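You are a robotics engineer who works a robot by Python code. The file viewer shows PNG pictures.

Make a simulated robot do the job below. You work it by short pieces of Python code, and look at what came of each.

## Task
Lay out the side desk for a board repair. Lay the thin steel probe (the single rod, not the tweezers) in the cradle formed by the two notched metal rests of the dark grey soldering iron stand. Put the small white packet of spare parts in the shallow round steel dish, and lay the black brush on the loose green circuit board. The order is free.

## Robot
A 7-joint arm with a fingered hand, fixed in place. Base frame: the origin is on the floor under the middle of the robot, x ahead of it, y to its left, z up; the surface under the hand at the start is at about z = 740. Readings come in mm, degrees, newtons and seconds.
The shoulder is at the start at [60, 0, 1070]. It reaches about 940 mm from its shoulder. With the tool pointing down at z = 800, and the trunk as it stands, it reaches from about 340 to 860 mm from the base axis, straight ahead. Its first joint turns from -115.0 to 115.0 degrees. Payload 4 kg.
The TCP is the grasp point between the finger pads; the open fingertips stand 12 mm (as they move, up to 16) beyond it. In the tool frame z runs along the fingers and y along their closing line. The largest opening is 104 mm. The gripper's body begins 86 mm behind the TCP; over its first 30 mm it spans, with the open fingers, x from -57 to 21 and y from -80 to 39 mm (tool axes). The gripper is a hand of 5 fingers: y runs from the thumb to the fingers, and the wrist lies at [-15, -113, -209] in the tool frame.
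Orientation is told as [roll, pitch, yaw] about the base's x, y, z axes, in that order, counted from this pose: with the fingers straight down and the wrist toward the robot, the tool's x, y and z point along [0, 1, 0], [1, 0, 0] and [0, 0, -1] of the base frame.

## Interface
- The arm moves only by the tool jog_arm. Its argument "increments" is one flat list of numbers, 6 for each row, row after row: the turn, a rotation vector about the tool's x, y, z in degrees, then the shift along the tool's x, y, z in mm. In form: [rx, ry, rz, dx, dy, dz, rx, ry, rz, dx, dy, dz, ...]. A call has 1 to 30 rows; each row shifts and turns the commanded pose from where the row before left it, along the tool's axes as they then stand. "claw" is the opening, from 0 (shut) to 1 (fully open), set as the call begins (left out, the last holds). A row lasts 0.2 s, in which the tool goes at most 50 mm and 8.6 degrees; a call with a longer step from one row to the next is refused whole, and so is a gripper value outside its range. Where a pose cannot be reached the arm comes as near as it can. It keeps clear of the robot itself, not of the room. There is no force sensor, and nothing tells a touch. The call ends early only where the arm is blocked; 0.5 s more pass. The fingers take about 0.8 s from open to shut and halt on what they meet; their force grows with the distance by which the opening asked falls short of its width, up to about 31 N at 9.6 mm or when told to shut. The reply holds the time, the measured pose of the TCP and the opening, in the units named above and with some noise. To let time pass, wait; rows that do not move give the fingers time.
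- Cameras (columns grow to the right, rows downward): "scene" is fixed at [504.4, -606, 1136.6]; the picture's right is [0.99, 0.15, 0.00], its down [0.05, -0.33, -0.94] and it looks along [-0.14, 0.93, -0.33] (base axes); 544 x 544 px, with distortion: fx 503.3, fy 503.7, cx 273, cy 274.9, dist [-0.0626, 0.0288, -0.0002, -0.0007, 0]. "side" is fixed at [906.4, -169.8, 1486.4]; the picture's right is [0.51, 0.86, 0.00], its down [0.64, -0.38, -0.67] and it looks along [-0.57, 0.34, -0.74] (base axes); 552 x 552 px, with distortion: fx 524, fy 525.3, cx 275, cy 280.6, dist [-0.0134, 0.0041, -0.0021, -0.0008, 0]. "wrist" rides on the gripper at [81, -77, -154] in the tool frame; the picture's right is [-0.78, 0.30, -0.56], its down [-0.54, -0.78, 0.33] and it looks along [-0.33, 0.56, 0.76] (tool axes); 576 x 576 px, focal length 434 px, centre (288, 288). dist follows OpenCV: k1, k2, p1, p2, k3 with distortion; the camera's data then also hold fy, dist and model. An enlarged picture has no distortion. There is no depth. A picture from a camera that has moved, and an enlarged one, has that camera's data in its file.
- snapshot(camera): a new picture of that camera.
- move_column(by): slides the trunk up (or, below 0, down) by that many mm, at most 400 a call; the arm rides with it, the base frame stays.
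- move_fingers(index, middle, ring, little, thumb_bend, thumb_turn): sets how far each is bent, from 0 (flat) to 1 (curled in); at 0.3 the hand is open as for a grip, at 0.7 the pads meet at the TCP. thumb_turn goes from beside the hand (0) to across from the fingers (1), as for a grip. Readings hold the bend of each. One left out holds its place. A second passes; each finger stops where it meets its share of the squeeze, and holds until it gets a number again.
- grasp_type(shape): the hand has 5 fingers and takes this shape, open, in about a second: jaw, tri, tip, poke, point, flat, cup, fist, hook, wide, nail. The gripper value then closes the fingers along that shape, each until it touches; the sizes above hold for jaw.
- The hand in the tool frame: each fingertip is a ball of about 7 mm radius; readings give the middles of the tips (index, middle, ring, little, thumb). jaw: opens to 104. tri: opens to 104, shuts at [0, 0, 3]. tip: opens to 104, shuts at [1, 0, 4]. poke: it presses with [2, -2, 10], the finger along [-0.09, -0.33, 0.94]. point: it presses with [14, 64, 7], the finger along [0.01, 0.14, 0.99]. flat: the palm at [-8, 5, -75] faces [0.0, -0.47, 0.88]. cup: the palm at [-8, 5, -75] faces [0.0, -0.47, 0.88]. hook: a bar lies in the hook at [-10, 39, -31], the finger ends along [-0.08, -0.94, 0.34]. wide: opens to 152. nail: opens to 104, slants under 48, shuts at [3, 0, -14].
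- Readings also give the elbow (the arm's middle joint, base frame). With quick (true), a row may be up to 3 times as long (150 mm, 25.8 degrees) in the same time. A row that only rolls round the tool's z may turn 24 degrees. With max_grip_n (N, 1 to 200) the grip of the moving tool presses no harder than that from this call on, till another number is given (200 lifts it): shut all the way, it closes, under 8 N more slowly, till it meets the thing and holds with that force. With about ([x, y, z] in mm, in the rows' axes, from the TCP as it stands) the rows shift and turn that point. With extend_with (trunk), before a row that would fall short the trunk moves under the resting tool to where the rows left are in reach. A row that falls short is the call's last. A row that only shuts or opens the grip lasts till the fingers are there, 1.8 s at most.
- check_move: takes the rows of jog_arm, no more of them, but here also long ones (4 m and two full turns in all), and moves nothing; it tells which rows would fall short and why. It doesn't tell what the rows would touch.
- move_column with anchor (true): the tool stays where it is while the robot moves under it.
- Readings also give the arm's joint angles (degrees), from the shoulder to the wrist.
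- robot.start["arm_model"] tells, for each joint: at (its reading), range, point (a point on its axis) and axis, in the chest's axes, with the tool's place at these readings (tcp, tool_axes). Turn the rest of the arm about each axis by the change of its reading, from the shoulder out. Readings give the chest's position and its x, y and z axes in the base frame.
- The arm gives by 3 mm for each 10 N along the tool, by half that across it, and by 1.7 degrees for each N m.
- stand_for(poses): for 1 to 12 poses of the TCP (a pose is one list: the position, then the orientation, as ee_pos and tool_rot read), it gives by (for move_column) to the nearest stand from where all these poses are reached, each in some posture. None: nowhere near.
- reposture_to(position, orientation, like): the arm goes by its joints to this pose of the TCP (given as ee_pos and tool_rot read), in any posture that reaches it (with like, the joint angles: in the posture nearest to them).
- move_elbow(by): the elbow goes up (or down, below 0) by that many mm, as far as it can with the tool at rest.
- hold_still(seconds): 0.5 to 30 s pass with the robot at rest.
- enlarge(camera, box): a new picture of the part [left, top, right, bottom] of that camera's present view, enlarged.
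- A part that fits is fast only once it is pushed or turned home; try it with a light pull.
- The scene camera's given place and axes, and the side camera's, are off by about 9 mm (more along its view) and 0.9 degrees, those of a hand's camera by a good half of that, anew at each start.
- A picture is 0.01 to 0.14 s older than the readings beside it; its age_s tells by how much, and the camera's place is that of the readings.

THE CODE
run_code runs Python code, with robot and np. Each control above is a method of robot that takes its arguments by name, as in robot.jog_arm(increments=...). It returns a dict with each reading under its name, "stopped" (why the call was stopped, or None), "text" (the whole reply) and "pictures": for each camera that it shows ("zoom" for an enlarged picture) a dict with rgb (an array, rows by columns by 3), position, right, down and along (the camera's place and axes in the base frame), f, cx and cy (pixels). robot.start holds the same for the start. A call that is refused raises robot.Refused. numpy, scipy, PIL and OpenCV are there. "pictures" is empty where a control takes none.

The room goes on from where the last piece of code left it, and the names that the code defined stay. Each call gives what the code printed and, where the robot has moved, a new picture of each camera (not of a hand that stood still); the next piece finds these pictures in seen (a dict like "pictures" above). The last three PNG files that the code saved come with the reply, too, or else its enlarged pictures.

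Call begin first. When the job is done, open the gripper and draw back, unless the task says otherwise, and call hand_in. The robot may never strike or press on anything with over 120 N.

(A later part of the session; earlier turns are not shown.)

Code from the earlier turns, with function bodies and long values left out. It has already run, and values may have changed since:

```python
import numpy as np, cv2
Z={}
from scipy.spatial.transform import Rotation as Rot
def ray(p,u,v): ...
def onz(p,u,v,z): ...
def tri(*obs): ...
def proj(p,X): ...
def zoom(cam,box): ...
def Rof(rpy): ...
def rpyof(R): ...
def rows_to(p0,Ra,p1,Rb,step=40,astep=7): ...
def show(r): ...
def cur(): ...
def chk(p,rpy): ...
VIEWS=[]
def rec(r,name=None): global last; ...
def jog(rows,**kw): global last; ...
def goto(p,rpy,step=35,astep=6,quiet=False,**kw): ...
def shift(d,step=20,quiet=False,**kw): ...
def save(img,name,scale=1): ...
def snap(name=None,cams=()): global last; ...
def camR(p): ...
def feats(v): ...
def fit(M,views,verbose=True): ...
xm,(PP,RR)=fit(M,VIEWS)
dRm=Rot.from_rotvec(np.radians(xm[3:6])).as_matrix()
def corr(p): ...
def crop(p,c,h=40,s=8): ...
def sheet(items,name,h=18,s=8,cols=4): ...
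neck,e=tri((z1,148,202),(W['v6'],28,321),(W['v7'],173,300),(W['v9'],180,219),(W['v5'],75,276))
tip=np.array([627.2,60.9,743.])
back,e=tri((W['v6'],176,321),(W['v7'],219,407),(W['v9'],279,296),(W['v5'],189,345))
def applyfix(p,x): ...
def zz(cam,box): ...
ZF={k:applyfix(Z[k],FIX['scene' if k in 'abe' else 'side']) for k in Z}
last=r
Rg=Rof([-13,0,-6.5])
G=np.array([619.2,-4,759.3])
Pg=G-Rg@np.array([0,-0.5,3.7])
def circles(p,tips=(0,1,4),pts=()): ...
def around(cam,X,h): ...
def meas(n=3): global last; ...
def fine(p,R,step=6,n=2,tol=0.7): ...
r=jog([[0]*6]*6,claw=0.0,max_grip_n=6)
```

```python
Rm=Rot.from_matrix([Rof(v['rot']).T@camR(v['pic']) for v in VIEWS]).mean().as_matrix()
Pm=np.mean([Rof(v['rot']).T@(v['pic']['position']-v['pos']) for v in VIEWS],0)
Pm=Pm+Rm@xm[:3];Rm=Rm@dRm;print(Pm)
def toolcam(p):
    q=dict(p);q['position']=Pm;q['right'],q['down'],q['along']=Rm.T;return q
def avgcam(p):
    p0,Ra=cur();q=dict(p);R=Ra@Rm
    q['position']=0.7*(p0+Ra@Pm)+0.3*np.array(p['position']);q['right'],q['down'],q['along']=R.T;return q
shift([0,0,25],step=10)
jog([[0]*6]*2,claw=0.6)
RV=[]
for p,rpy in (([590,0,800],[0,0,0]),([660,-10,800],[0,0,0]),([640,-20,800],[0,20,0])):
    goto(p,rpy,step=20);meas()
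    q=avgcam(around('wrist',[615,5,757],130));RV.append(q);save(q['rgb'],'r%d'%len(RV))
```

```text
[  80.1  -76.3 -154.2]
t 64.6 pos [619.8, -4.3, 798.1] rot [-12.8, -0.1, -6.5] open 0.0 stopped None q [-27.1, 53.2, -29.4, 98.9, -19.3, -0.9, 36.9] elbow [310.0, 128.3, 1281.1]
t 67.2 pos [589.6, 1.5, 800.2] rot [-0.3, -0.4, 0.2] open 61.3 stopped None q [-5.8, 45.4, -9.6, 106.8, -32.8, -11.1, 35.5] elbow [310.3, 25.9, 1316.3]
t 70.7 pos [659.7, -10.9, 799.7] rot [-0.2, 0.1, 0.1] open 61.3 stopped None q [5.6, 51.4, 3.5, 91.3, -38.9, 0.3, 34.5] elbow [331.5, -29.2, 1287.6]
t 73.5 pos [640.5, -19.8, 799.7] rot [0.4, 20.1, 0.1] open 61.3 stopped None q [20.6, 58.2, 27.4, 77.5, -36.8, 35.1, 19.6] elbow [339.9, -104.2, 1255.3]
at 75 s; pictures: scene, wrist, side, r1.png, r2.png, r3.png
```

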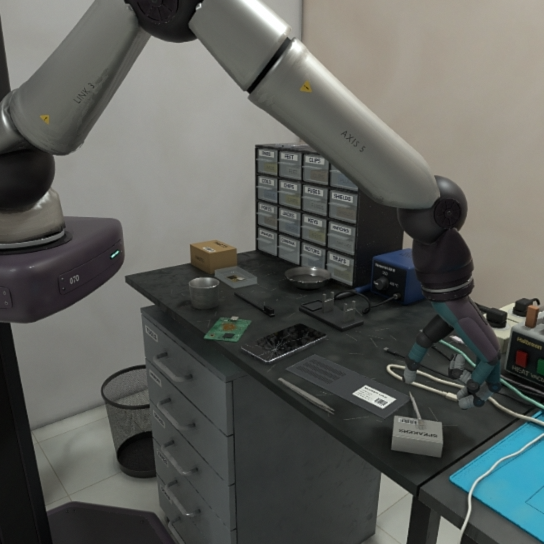

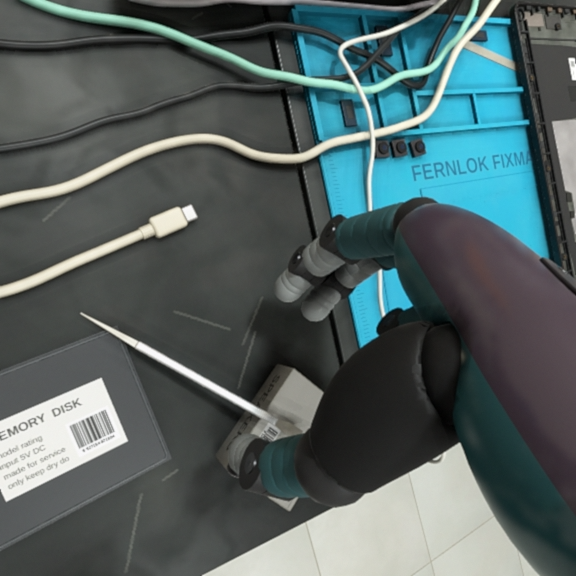

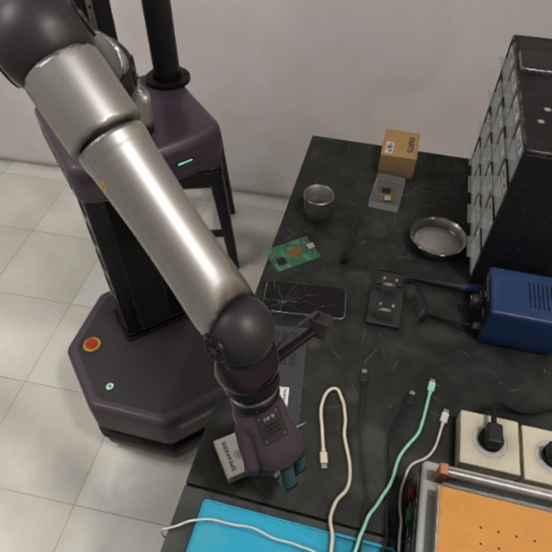

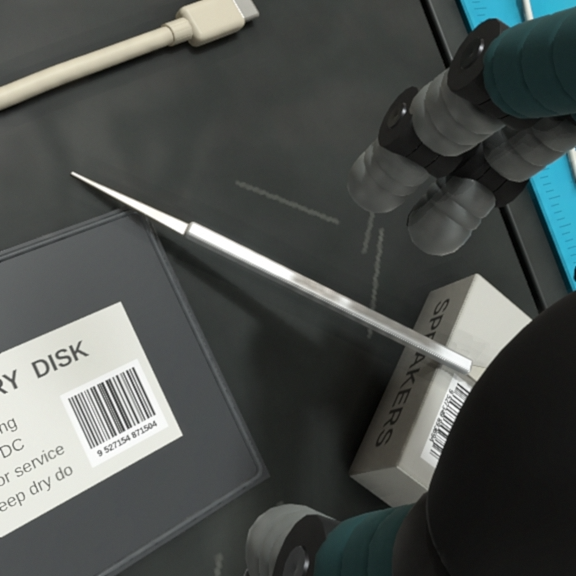

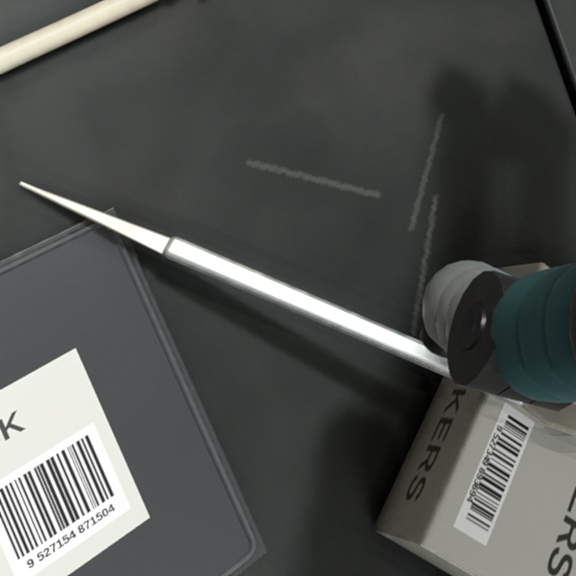

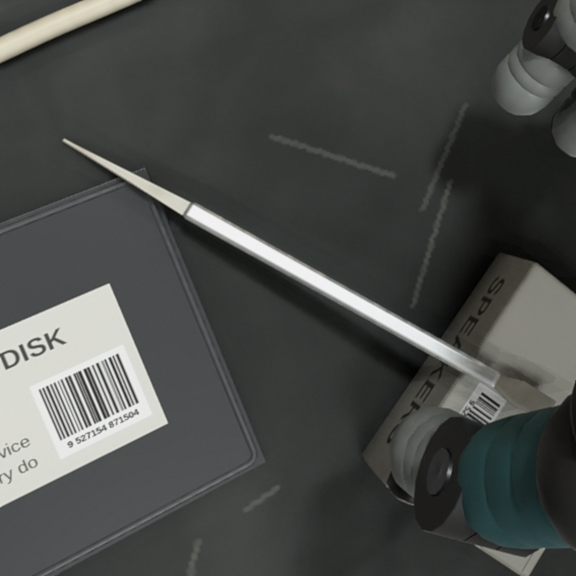

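```python
tip,e=tri((RV[0],71,173),(RV[1],20,183),(RV[2],63,140));print('tip',tip,e)
neck,e=tri((RV[0],188,229),(RV[1],168,246),(RV[2],188,210));print('neck',neck,e)
back,e=tri((RV[0],469,367),(RV[2],497,381));print('back',back,e)
print('scratch',tri((RV[0],237,183),(RV[1],247,162),(RV[2],270,137)),tri((RV[0],339,222),(RV[1],380,195),(RV[2],395,175)))
print('label',tri((RV[0],121,302),(RV[1],77,348),(RV[2],108,284)),tri((RV[0],183,435),(RV[1],150,517),(RV[2],167,424)))
print('boxBL',tri((RV[0],397,468),(RV[1],408,548)) ,'boxBR',tri((RV[0],476,273),(RV[2],531,260)))
p=around('scene',(neck+back)/2,24);save(circles(p,tips=(),pts=[tip,neck,back]),'a');Z['s']=p
```

```text
tip [618.3  60.7 742.9] [0.1 0.6 0.5]
neck [618.2  31.7 750.4] [0.1 0.6 0.5]
back [618.6 -44.9 766.9] [0.1 0.1]
scratch (array([641.3,  23.8, 742.4]), array([0.1, 0.4, 0.5])) (array([648.9,  -7.2, 742.4]), array([0.2, 0.7, 0.7]))
label (array([596.7,  36.4, 743.8]), array([0. , 0.7, 0.7])) (array([576.5,   9.7, 744. ]), array([0. , 0.5, 0.5]))
boxBL (array([585.8, -32.1, 767.3]), array([0.8, 0.8])) boxBR (array([646.3, -40.7, 763.4]), array([0.7, 0.7]))
at 75 s; pictures: a.png
```

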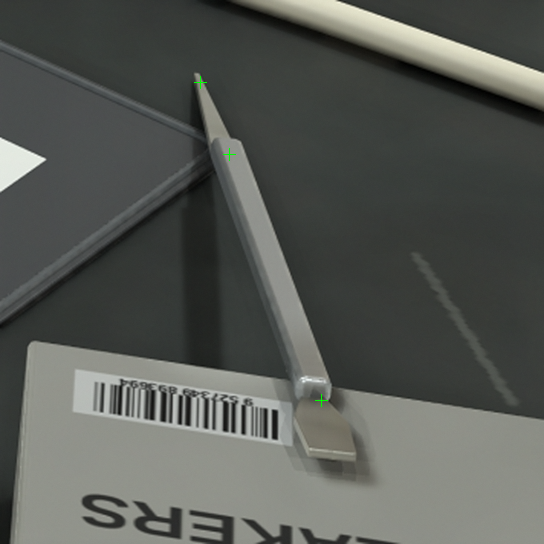

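```python
goto([622,0,800],[-12.7,0,0],step=15,claw=0.25)
Rg=Rof([-12.7,0,0]); G=np.array([618.3,-4,758.4])
Pg=G-Rg@np.array([0,-0.7,0.5])
print(Pg)
fine(Pg-Rg[:,2]*14,Rg,n=2)
fine(Pg,Rg,step=4)
print(last['fingertips'])
for c,h in (('wrist',110),('scene',35)):
    p=around(c,G+[0,0,3],h);Z['h'+c]=p
    save(circles(p,pts=[G,tip,neck,back]),'z_'+c)
```

```text
t 76.5 pos [622.4, -0.7, 799.7] rot [-12.7, 0.2, -0.1] open 25.8 stopped None q [-25.3, 52.3, -28.5, 99.3, -49.7, -5.0, 60.5] elbow [309.9, 118.6, 1282.8]
[619.   -3.9 758.9]
at [619.5  -0.9 772.1] [-12.8  -0.2   0.1] err [ 0.5 -0.1 -0.4]
at [620.   -4.6 759.7] [-12.9  -0.1  -0.4] err [ 1.  -0.7  0.8]
[[  9.   20.3   4.1]
 [ -8.3  19.8   3.6]
 [-24.5  -6.5 -54.8]
 [-36.1  -7.9 -62.1]
 [  0.1 -21.4   2.8]]
at 87 s; pictures: scene, wrist, side, z_wrist.png, z_scene.png
```

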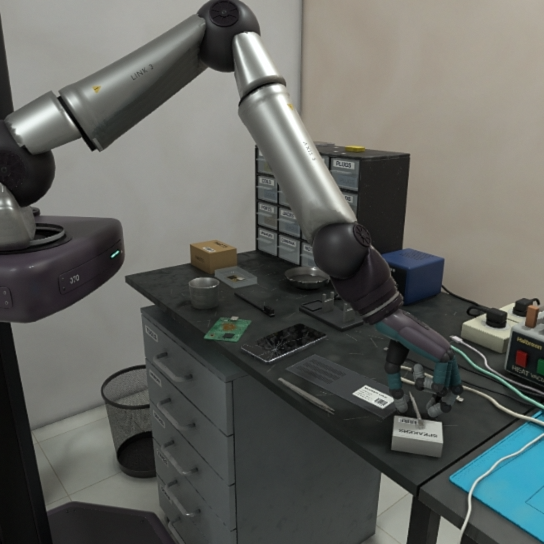

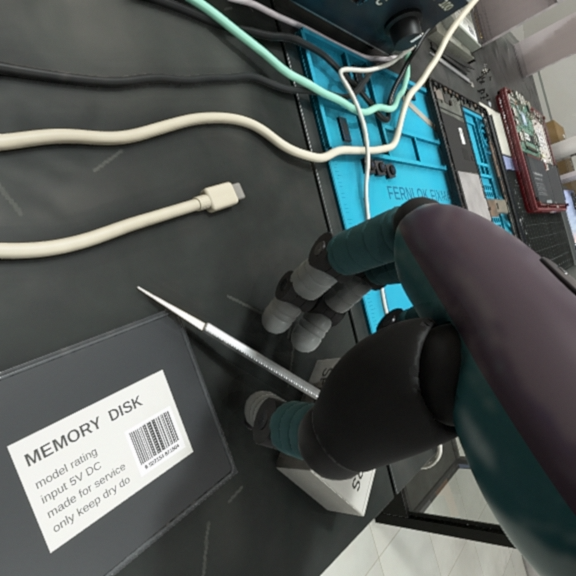

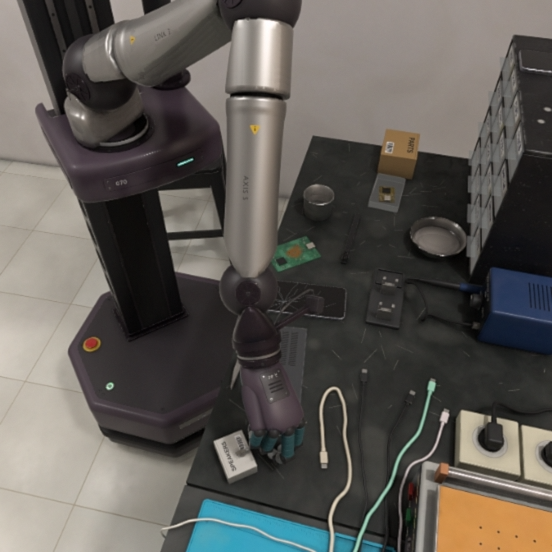

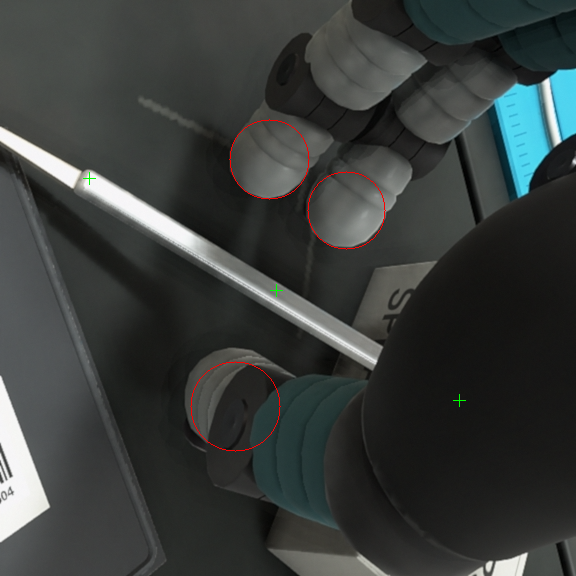

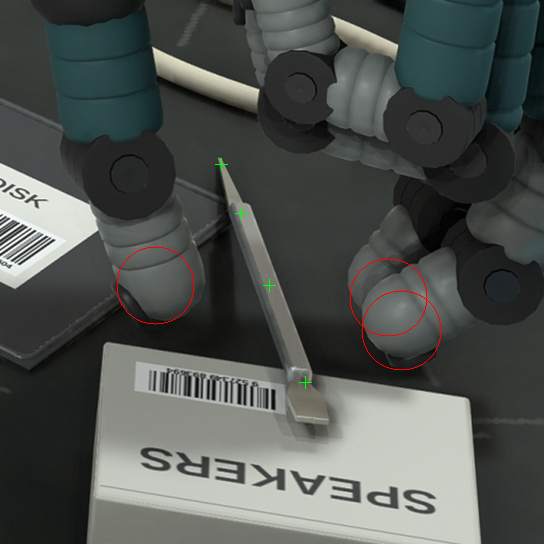

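```python
jog([[0,0,0,0,-1.0,0.8]]);print(meas(),Pg)
r=jog([[0]*6]*2,claw=0.11,max_grip_n=5);print(r['opening'],r['fingertips'])
save(circles(around('scene',G,30),pts=[G]),'pre')
r=jog([[0]*6]*6,claw=0.015,max_grip_n=5);show(r);meas();print(last['opening'],last['fingertips'])
for c,h in (('wrist',80),('scene',30)):
    p=around(c,G+[0,0,3],h);Z['h'+c]=p
    save(circles(p,pts=[G,tip,neck,back]),'z_'+c)
```

```text
(array([618.8,  -5.3, 758.6]), array([-12.9,  -0.1,  -0.4])) [619.   -3.9 758.9]
9.6 [[8.9, 13.3, 3.7], [-7.9, 12.7, 4.3], [-24.3, -6.5, -56.0], [-36.1, -7.9, -62.1], [0.0, -13.3, 3.3]]
t 92.6 pos [618.8, -5.4, 758.6] rot [-12.9, -0.1, -0.4] open 0.1 stopped None q [-29.9, 61.0, -35.0, 98.6, -42.1, -11.6, 60.3] elbow [324.5, 150.9, 1240.6]
0.1 [[  9.5   6.3   5.1]
 [ -8.5   7.2   3.8]
 [-25.3  -5.9 -63.8]
 [-37.3  -7.1 -69.2]
 [ -0.2  -7.9   3. ]]
at 94 s; pictures: scene, wrist, side, pre.png, z_wrist.png, z_scene.png
```

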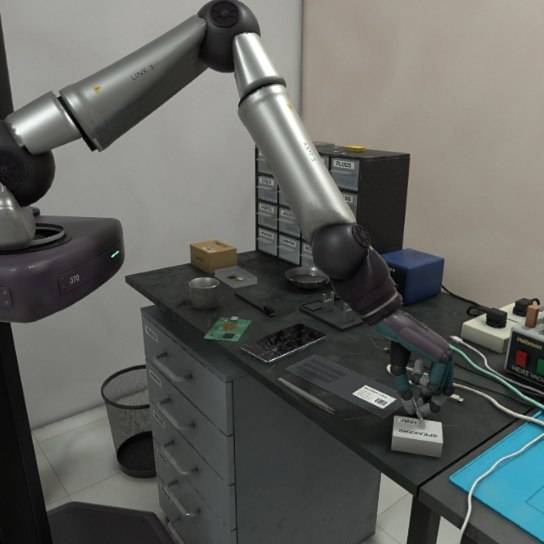

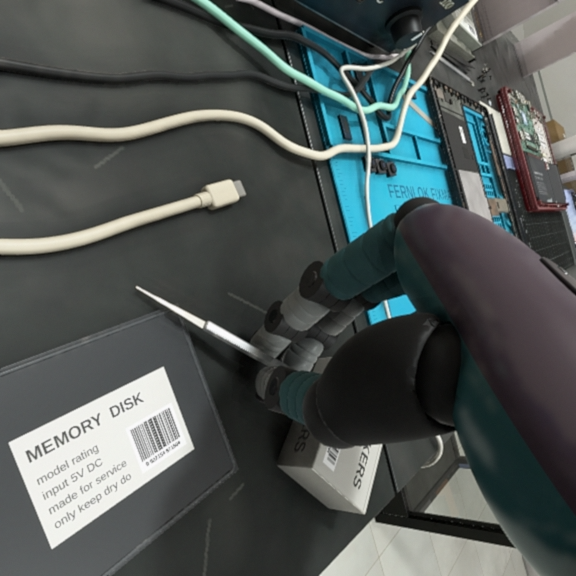

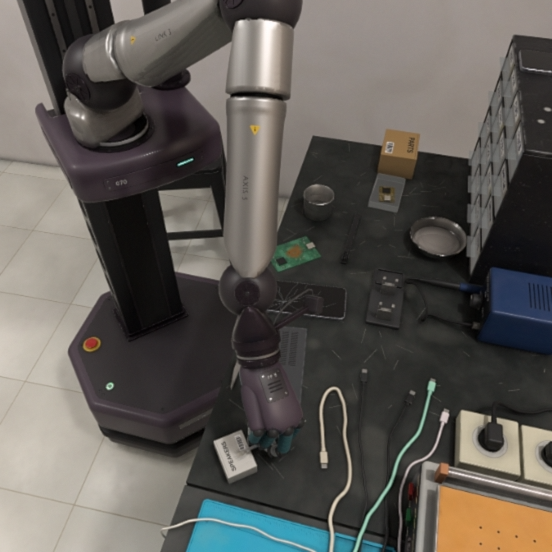

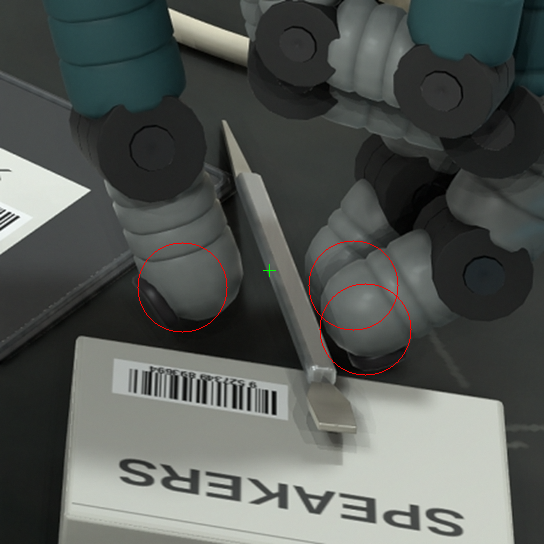

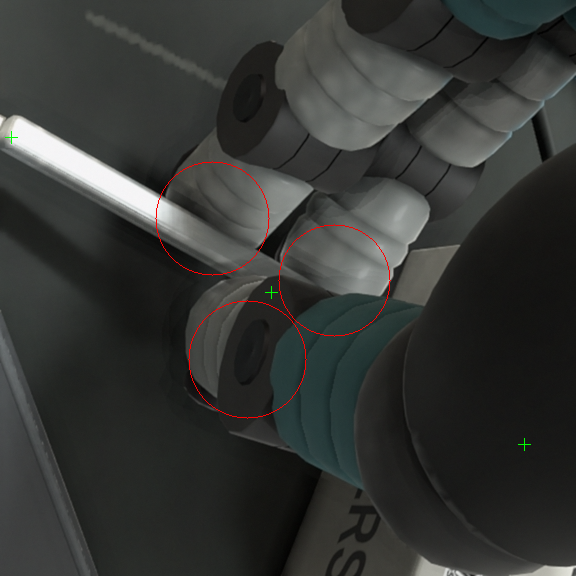

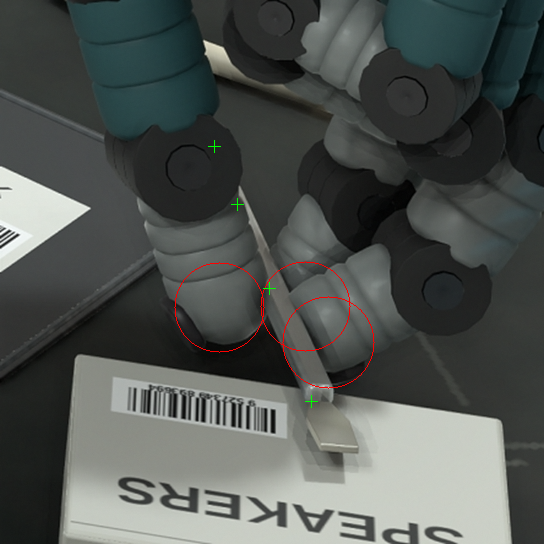

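```python
shift([0,0,5],step=2);meas();print(last['opening'],last['fingertips'])
for c,h in (('wrist',140),('scene',30),('side',50)):
    p=around(c,G+[0,0,5],h);Z['h'+c]=p
    save(circles(p,pts=[G,tip,neck,back]),'z_'+c)
```

```text
t 95.1 pos [619.4, -6.5, 763.6] rot [-12.9, -0.1, -0.4] open 0.1 stopped None q [-29.5, 60.0, -34.5, 98.8, -42.7, -11.1, 60.2] elbow [323.2, 149.2, 1244.4]
0.1 [[  9.5   6.3   5.1]
 [ -8.5   7.2   3.8]
 [-25.3  -5.9 -63.8]
 [-37.3  -7.1 -69.2]
 [ -0.2  -7.9   3. ]]
at 97 s; pictures: scene, wrist, side, z_wrist.png, z_scene.png, z_side.png
```

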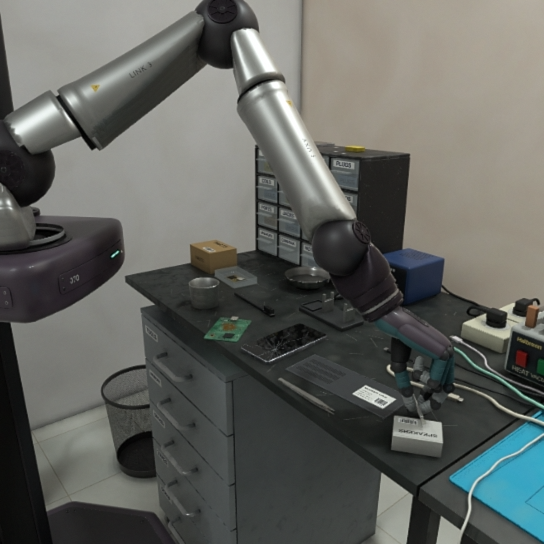

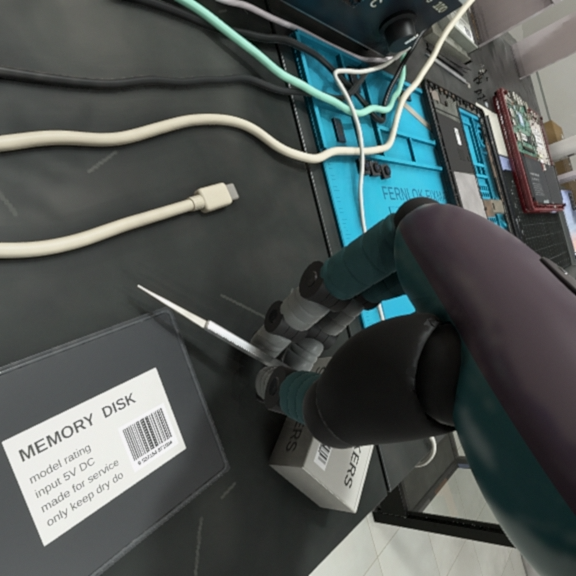

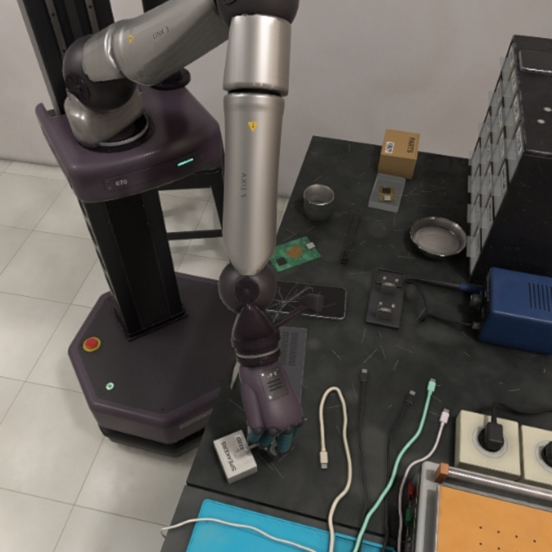

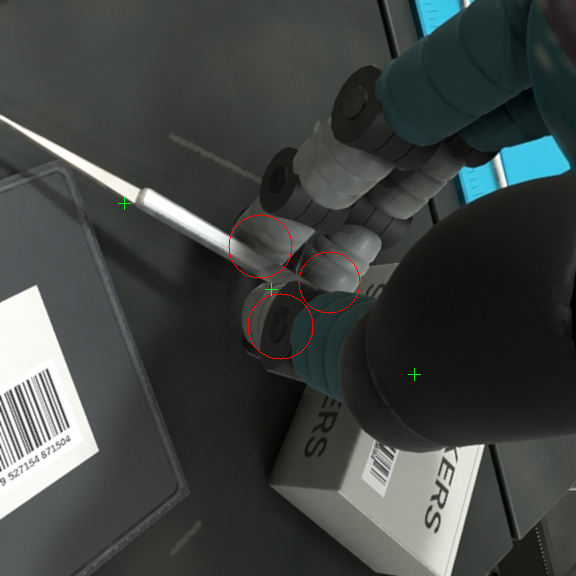

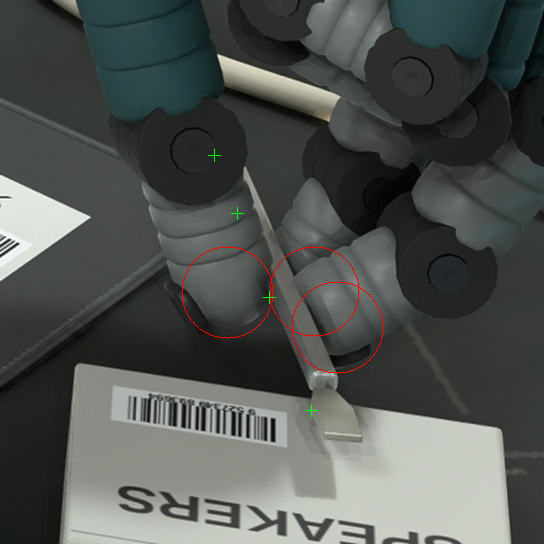

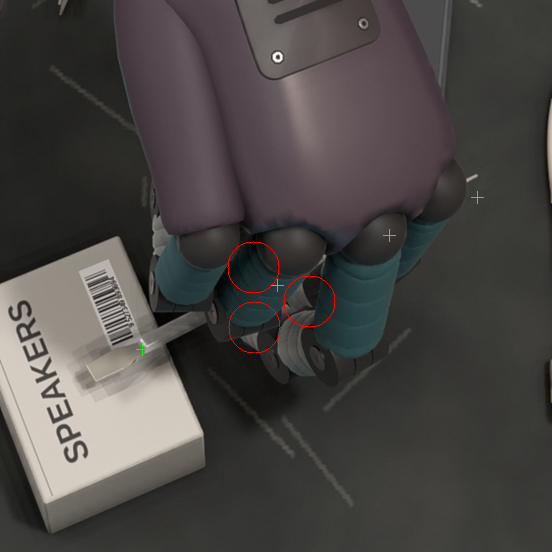

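```python
shift([0,0,35],step=5)
p0,_=cur()
goto(p0+[0,0,25],[0,0,0],step=6,astep=2);meas();print(last['opening'],last['fingertips'])
for c,h in (('wrist',150),('scene',45),('side',55)):
    p=around(c,cur()[0],h);Z['h'+c]=p
    save(circles(p),'z_'+c)
```

```text
t 98.3 pos [619.7, -6.3, 797.9] rot [-12.9, -0.1, -0.4] open 0.1 stopped None q [-26.4, 53.0, -30.3, 100.1, -47.0, -6.2, 59.0] elbow [310.1, 124.1, 1279.5]
t 100.3 pos [619.8, -5.1, 824.0] rot [0.4, 0.1, 0.3] open 0.1 stopped None q [0.6, 44.4, -3.0, 100.6, -62.1, -4.4, 61.0] elbow [307.7, -3.1, 1318.8]
0.1 [[  9.    6.6   5.2]
 [ -8.4   6.6   4.1]
 [-25.2  -5.3 -63.7]
 [-37.   -6.2 -69.7]
 [ -0.2  -7.9   3. ]]
at 102 s; pictures: scene, wrist, side, z_wrist.png, z_scene.png, z_side.png
```

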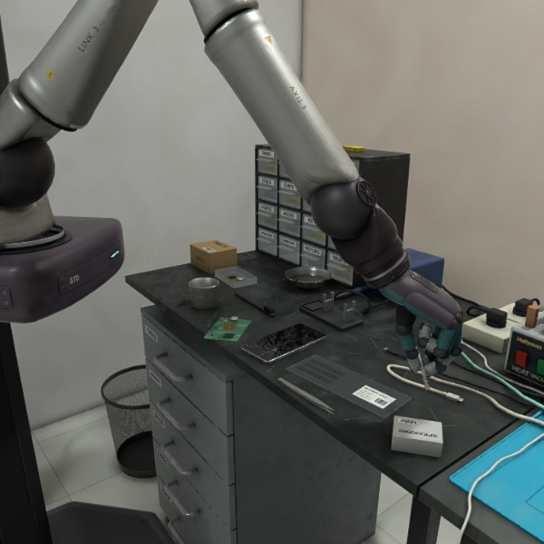

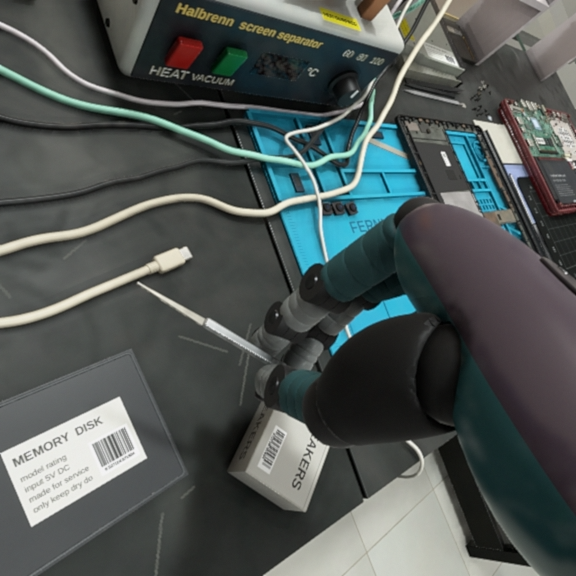

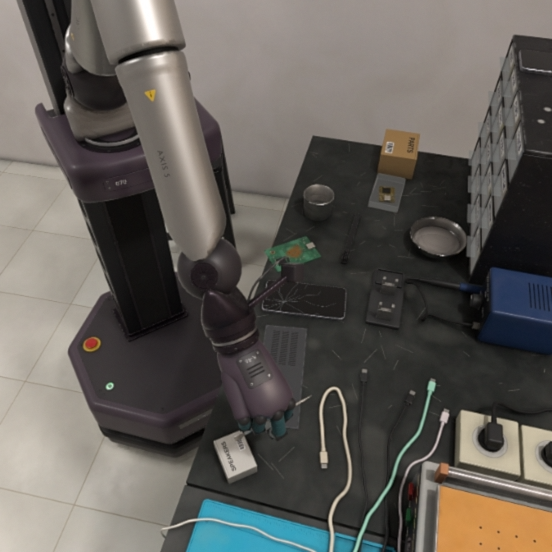

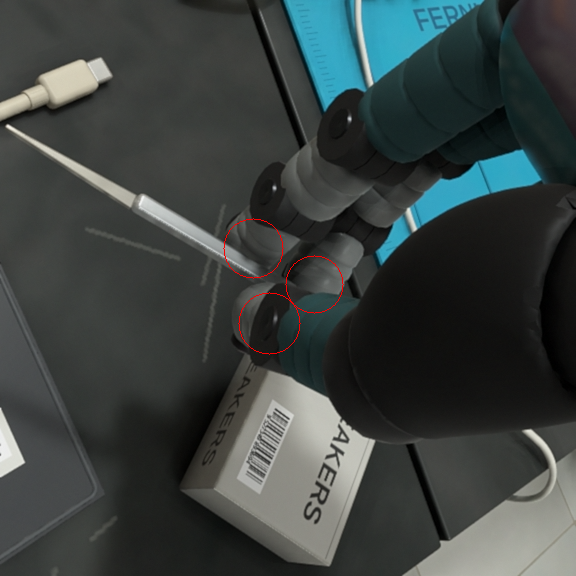

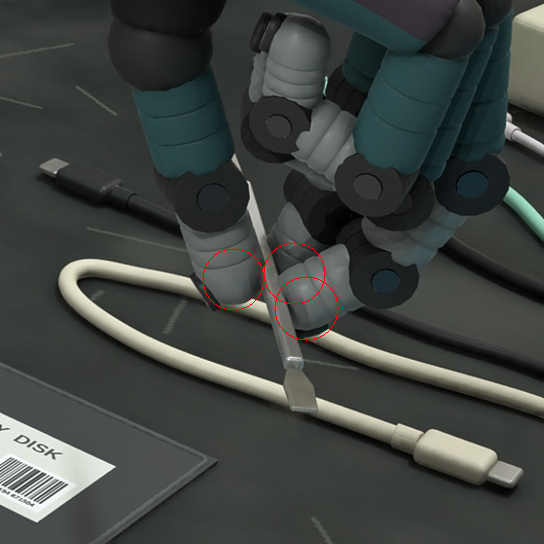

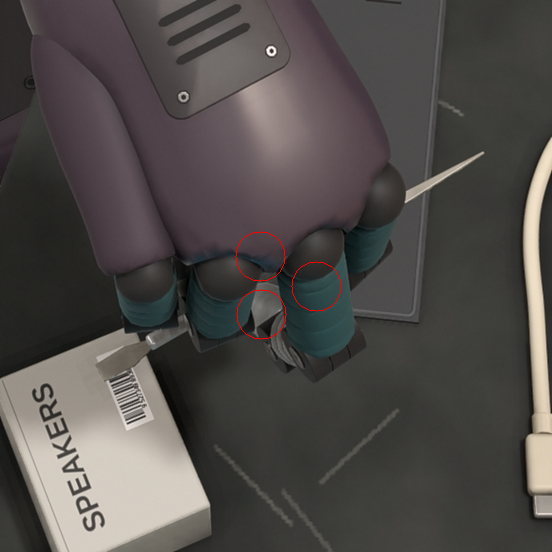

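```python
p0,Ra=cur();w=avgcam(Z['hwrist'])
for n,o in dict(tip=[(w,6,125),(Z['hside'],484,153)],butt=[(Z['hscene'],304,409),(Z['hside'],100,370)],back=[(Z['hscene'],294,364),(Z['hside'],152,340)]).items():
    X,e=tri(*o);print(n,Ra.T@(X-p0),e)
C1=np.array([482.0,324.0,778]);C2=np.array([524.2,281.8,778]);Cm=(C1+C2)/2
print(chk(Cm+[0,0,55],[0,0,45]))
goto([570,130,835],[0,0,20],step=10,astep=2)
goto(Cm+[0,0,50],[0,0,45],step=10,astep=2);meas();print(last['opening'],last['fingertips'])
for c,h in (('wrist',170),('scene',45),('side',55)):
    p=around(c,cur()[0]-[0,0,20],h);Z['h'+c]=p
    save(circles(p,pts=[C1,C2]),'z_'+c)
```

```text
tip [69.5 -1.5  0.2] [0. 0.]
butt [-54.3  -0.8   1.2] [0.3 0.3]
back [-38.4  -0.7   0.3] [0.3 0.3]
every row is in reach
fingertips at the last pose, as now bent (base frame): [[502.0, 315.0, 827.0], [514.0, 303.0, 828.0], [518.0, 282.0, 896.0], [525.0, 273.0, 902.0], [498.0, 298.0, 829.0]]
t 105.4 pos [570.1, 132.1, 834.8] rot [-0.4, 0.0, 19.9] open 0.1 stopped None q [-16.1, 40.0, -6.4, 107.3, -63.3, -9.3, 58.3] elbow [275.2, 63.7, 1339.9]
t 109.7 pos [504.3, 300.2, 827.9] rot [0.1, -0.1, 44.6] open 0.1 stopped None q [-25.1, 42.1, 5.3, 104.8, -68.1, -7.1, 53.4] elbow [271.0, 102.1, 1332.6]
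0.1 [[  8.8   5.5   4.6]
 [ -8.7   6.6   3.7]
 [-25.1  -5.  -63.6]
 [-36.8  -5.8 -69.9]
 [  0.1  -8.5   2.7]]
at 111 s; pictures: scene, wrist, side, z_wrist.png, z_scene.png, z_side.png
```

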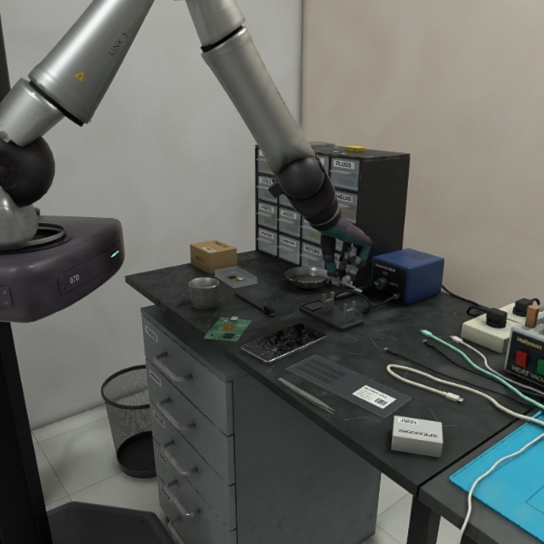

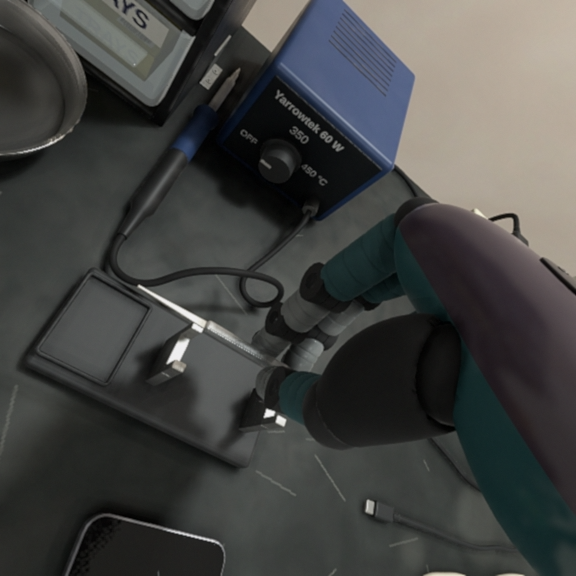

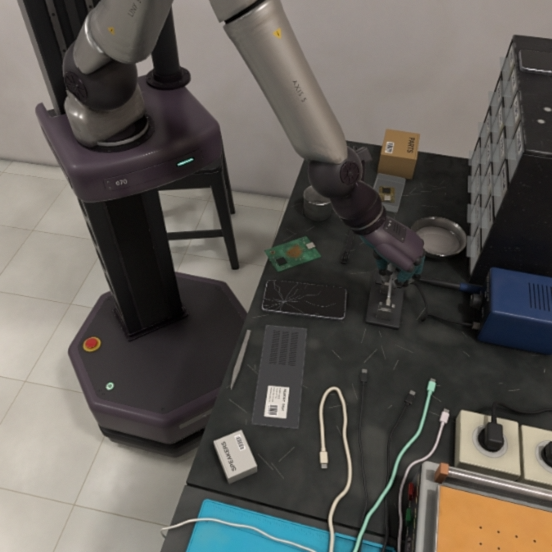

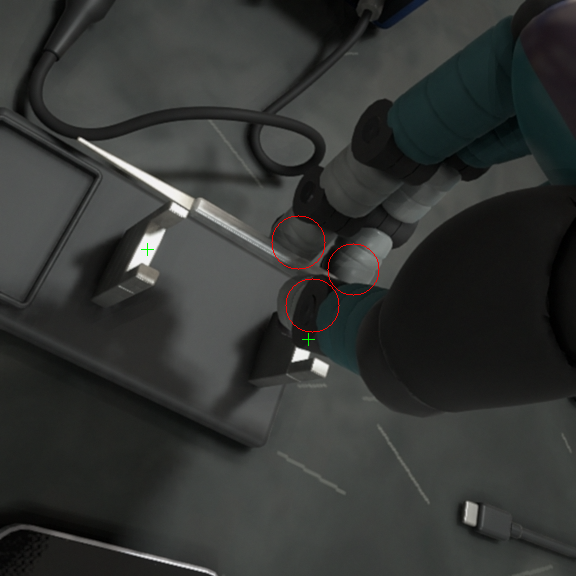

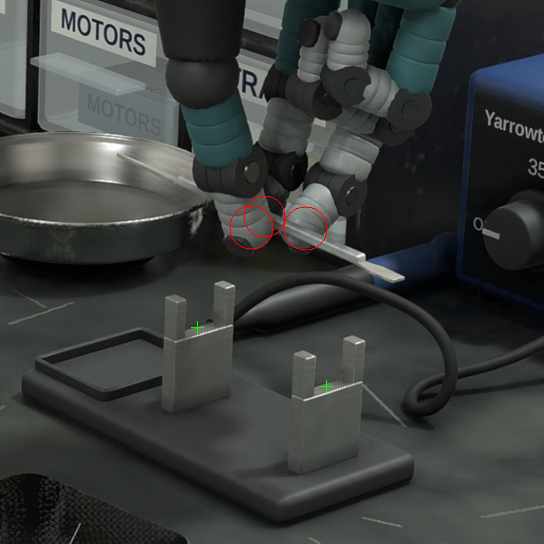

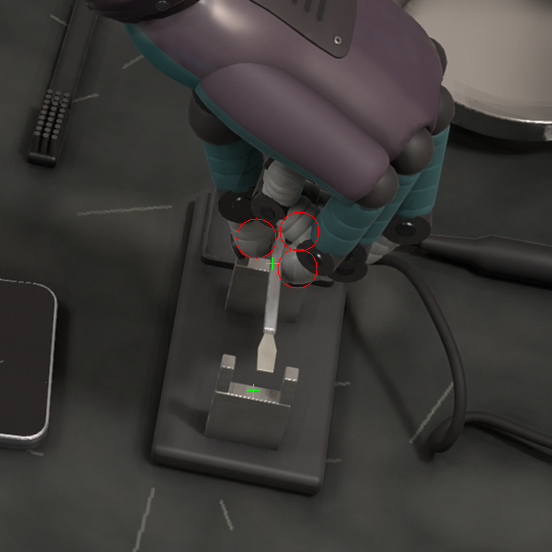

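```python
side_pts=np.array([(352,237),(385,243),(405,262),(422,293),(437,335),(445,375),(440,405)],float)
sp=np.vstack([np.linspace(side_pts[i],side_pts[i+1],15) for i in range(len(side_pts)-1)])
Rg=Rof([0,0,45])
for uv in [(280,220),(305,205),(335,201),(370,209),(410,232),(438,265)]:
    X,e=min((tri((ZF['a'],*uv),(ZF['f'],*s)) for s in sp),key=lambda t:t[1].max());print(X,e,Rg.T@(X-(Cm+[0,0,2.5])))
w=avgcam(Z['hwrist'])
P={}
for n,o in dict(p1a=[(w,147,273),(Z['hscene'],175,298)],p1b=[(w,180,210),(Z['hscene'],224,285)],p2a=[(w,318,369),(Z['hscene'],304,355),(Z['hside'],228,359)],p2b=[(Z['hscene'],353,339),(Z['hside'],291,372)]).items():
    P[n],e=tri(*o);print(n,P[n],e)
p0,Ra=cur()
for n,o in dict(tip=[(w,79,138),(Z['hscene'],117,153)],butt=[(Z['hscene'],397,279),(Z['hside'],266,370)],back=[(Z['hscene'],362,259),(Z['hside'],271,333)]).items():
    X,e=tri(*o);print(n,Ra.T@(X-p0),e)
```

```text
[498.8 365.8 772.9] [0. 0.] [47.6 41.4  7.6]
[508.7 360.1 782.5] [0. 0.] [36.5 44.4 -2. ]
[520.9 357.  786.2] [0.1 0.1] [25.6 50.9 -5.7]
[535.1 352.8 785.3] [0.1 0.1] [12.7 57.9 -4.8]
[551.9 347.9 778. ] [0.2 0.2] [-2.7 66.3  2.5]
[563.6 343.  766.5] [0. 0.] [-14.4  71.2  14. ]
p1a [474.8 316.6 791.1] [0.5 0.5]
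p1b [490.  330.9 791.2] [0.4 0.4]
p2a [516.4 274.2 791.4] [0.1 0.4 0.4]
p2b [531.6 289.2 791.6] [0.2 0.2]
tip [69.1 -4.3 -2. ] [0.7 0.7]
butt [-53.9   1.4   5.1] [0. 0.]
back [-39.4   1.    3.2] [0.1 0.1]
at 111 s; pictures: none, as the robot has not moved
```

```python
C1=np.r_[(P['p1a']+P['p1b'])[:2]/2,778];C2=np.r_[(P['p2a']+P['p2b'])[:2]/2,778];Cm=(C1+C2)/2
u=(C1-C2)/np.linalg.norm(C1-C2);print(C1,C2,np.degrees(np.arctan2(u[1],u[0])))
def align(tipT,buttT,height,s=1.0):
    a=tipT-buttT;a/=np.linalg.norm(a)
    mid=buttT+(tipT-buttT)*((s-buttT[0])/(tipT[0]-buttT[0]))
    Rb=Rof([0,0,45]);aw=Rb@a
    ax=np.cross(aw,u);R=Rot.from_rotvec(ax/np.linalg.norm(ax)*np.arcsin(np.linalg.norm(ax))).as_matrix()@Rb
    return Cm+[0,0,height]-R@mid,R
pp,RRr=align(np.array([69.1,-4,-1.7]),np.array([-53.9,1.2,4.6]),21);print(pp,rpyof(RRr))
fine(pp,RRr,step=6,n=2);print(last['fingertips'])
for c,h in (('wrist',170),('scene',42),('side',45)):
    p=around(c,cur()[0]-[0,0,10],h);Z['h'+c]=p
    save(circles(p,pts=[C1,C2]),'z_'+c)
```

```text
[482.4 323.8 778. ] [524.  281.7 778. ] 134.65639038514513
[504.7 302.8 800.8] [-2.9 -0.1 42.2]
at [505.7 302.8 801. ] [-2.7 -0.1 42.4] err [ 1.  -0.   0.2]
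[[  9.4   5.9   3.9]
 [ -8.7   6.6   3.7]
 [-25.1  -5.  -63.6]
 [-36.8  -5.8 -69.9]
 [  0.   -8.2   2.6]]
at 116 s; pictures: scene, wrist, side, z_wrist.png, z_scene.png, z_side.png
```

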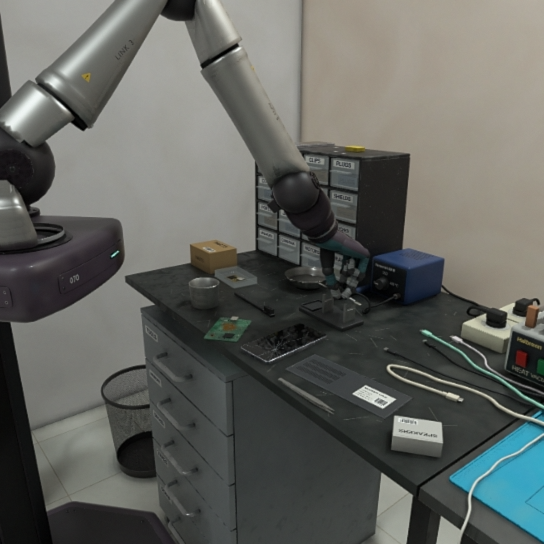

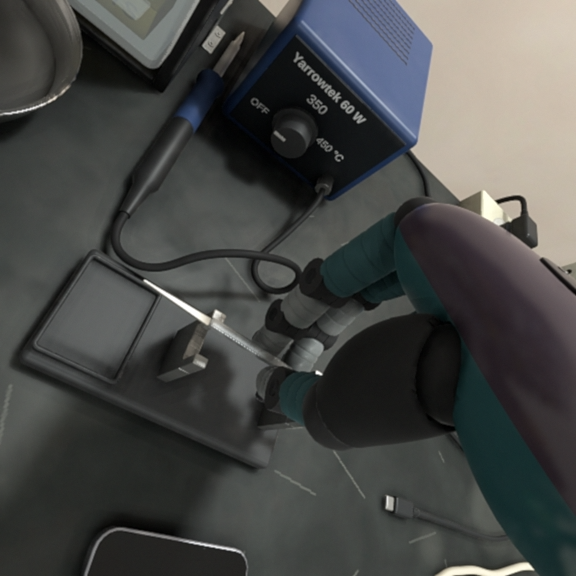

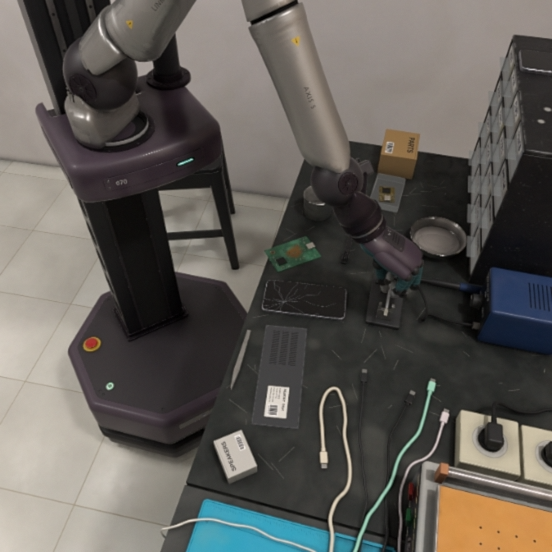

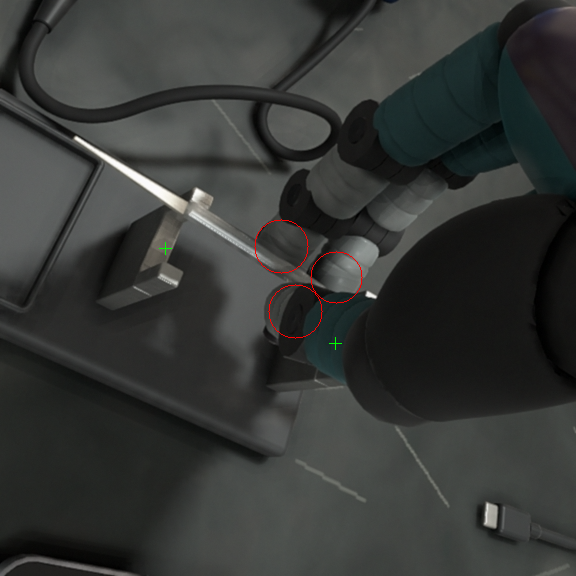

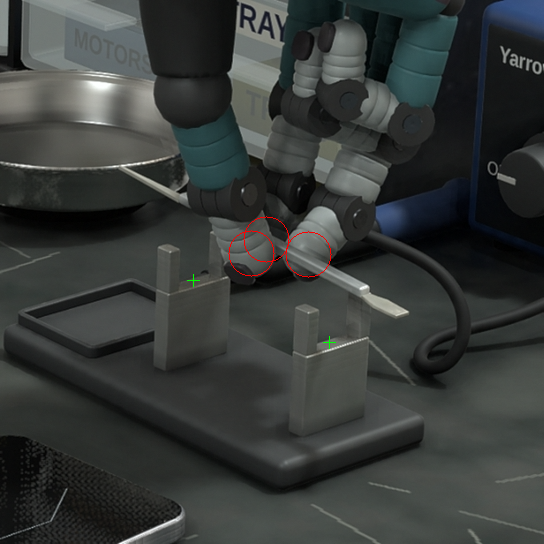

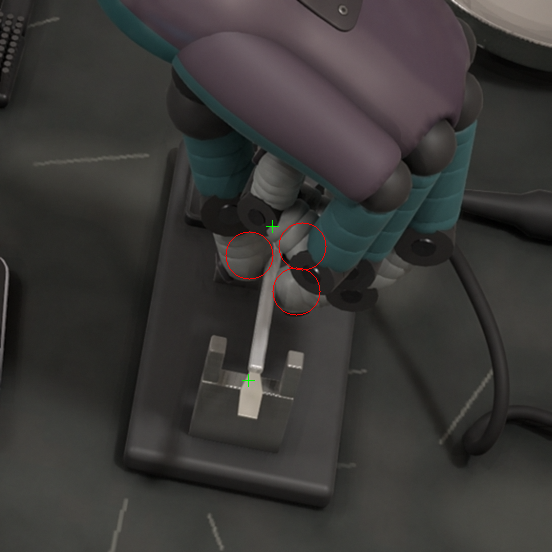

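```python
p0,Ra=cur();w=avgcam(Z['hwrist']);T={}
for n,o in dict(tip=[(w,75,137),(Z['hscene'],120,166)],butt=[(Z['hscene'],402,315),(Z['hside'],248,417)],back=[(Z['hscene'],365,291),(Z['hside'],255,371)]).items():
    X,e=tri(*o);T[n]=Ra.T@(X-p0);print(n,X,T[n],e,Rof([0,0,44.66]).T@(X-Cm))
pp,RRr=align(T['tip'],T['butt'],6,s=(T['back'][0]+39.5));print(pp,rpyof(RRr))
fine(pp,RRr,step=4,n=1);print(last['fingertips'])
for c,h in (('wrist',170),('scene',42),('side',45)):
    p=around(c,cur()[0]-[0,0,0],h);Z['h'+c]=p
    save(circles(p,tips=(),pts=[C1,C2]),'z_'+c)
```

```text
tip [457.2 351.4 804. ] [68.4 -3.  -6.2] [0.4 0.4] [ 67.    1.5 -26. ]
butt [543.6 262.3 796. ] [-55.2   0.6   7.7] [0. 0.] [-57.2   0.3 -18. ]
back [533.2 272.5 798.4] [-40.7  -0.2   4.5] [0.1 0.1] [-42.6   0.  -20.4]
[503.  304.4 785.5] [-6.4 -0.1 43. ]
at [502.2 303.5 785.5] [-6.8 -0.2 42.9] err [-0.8 -0.9  0. ]
[[  9.1   6.    4.2]
 [ -8.2   7.5   4.9]
 [-25.1  -5.  -63.6]
 [-36.8  -5.8 -69.9]
 [ -0.2  -8.3   2.7]]
at 119 s; pictures: scene, wrist, side, z_wrist.png, z_scene.png, z_side.png
```

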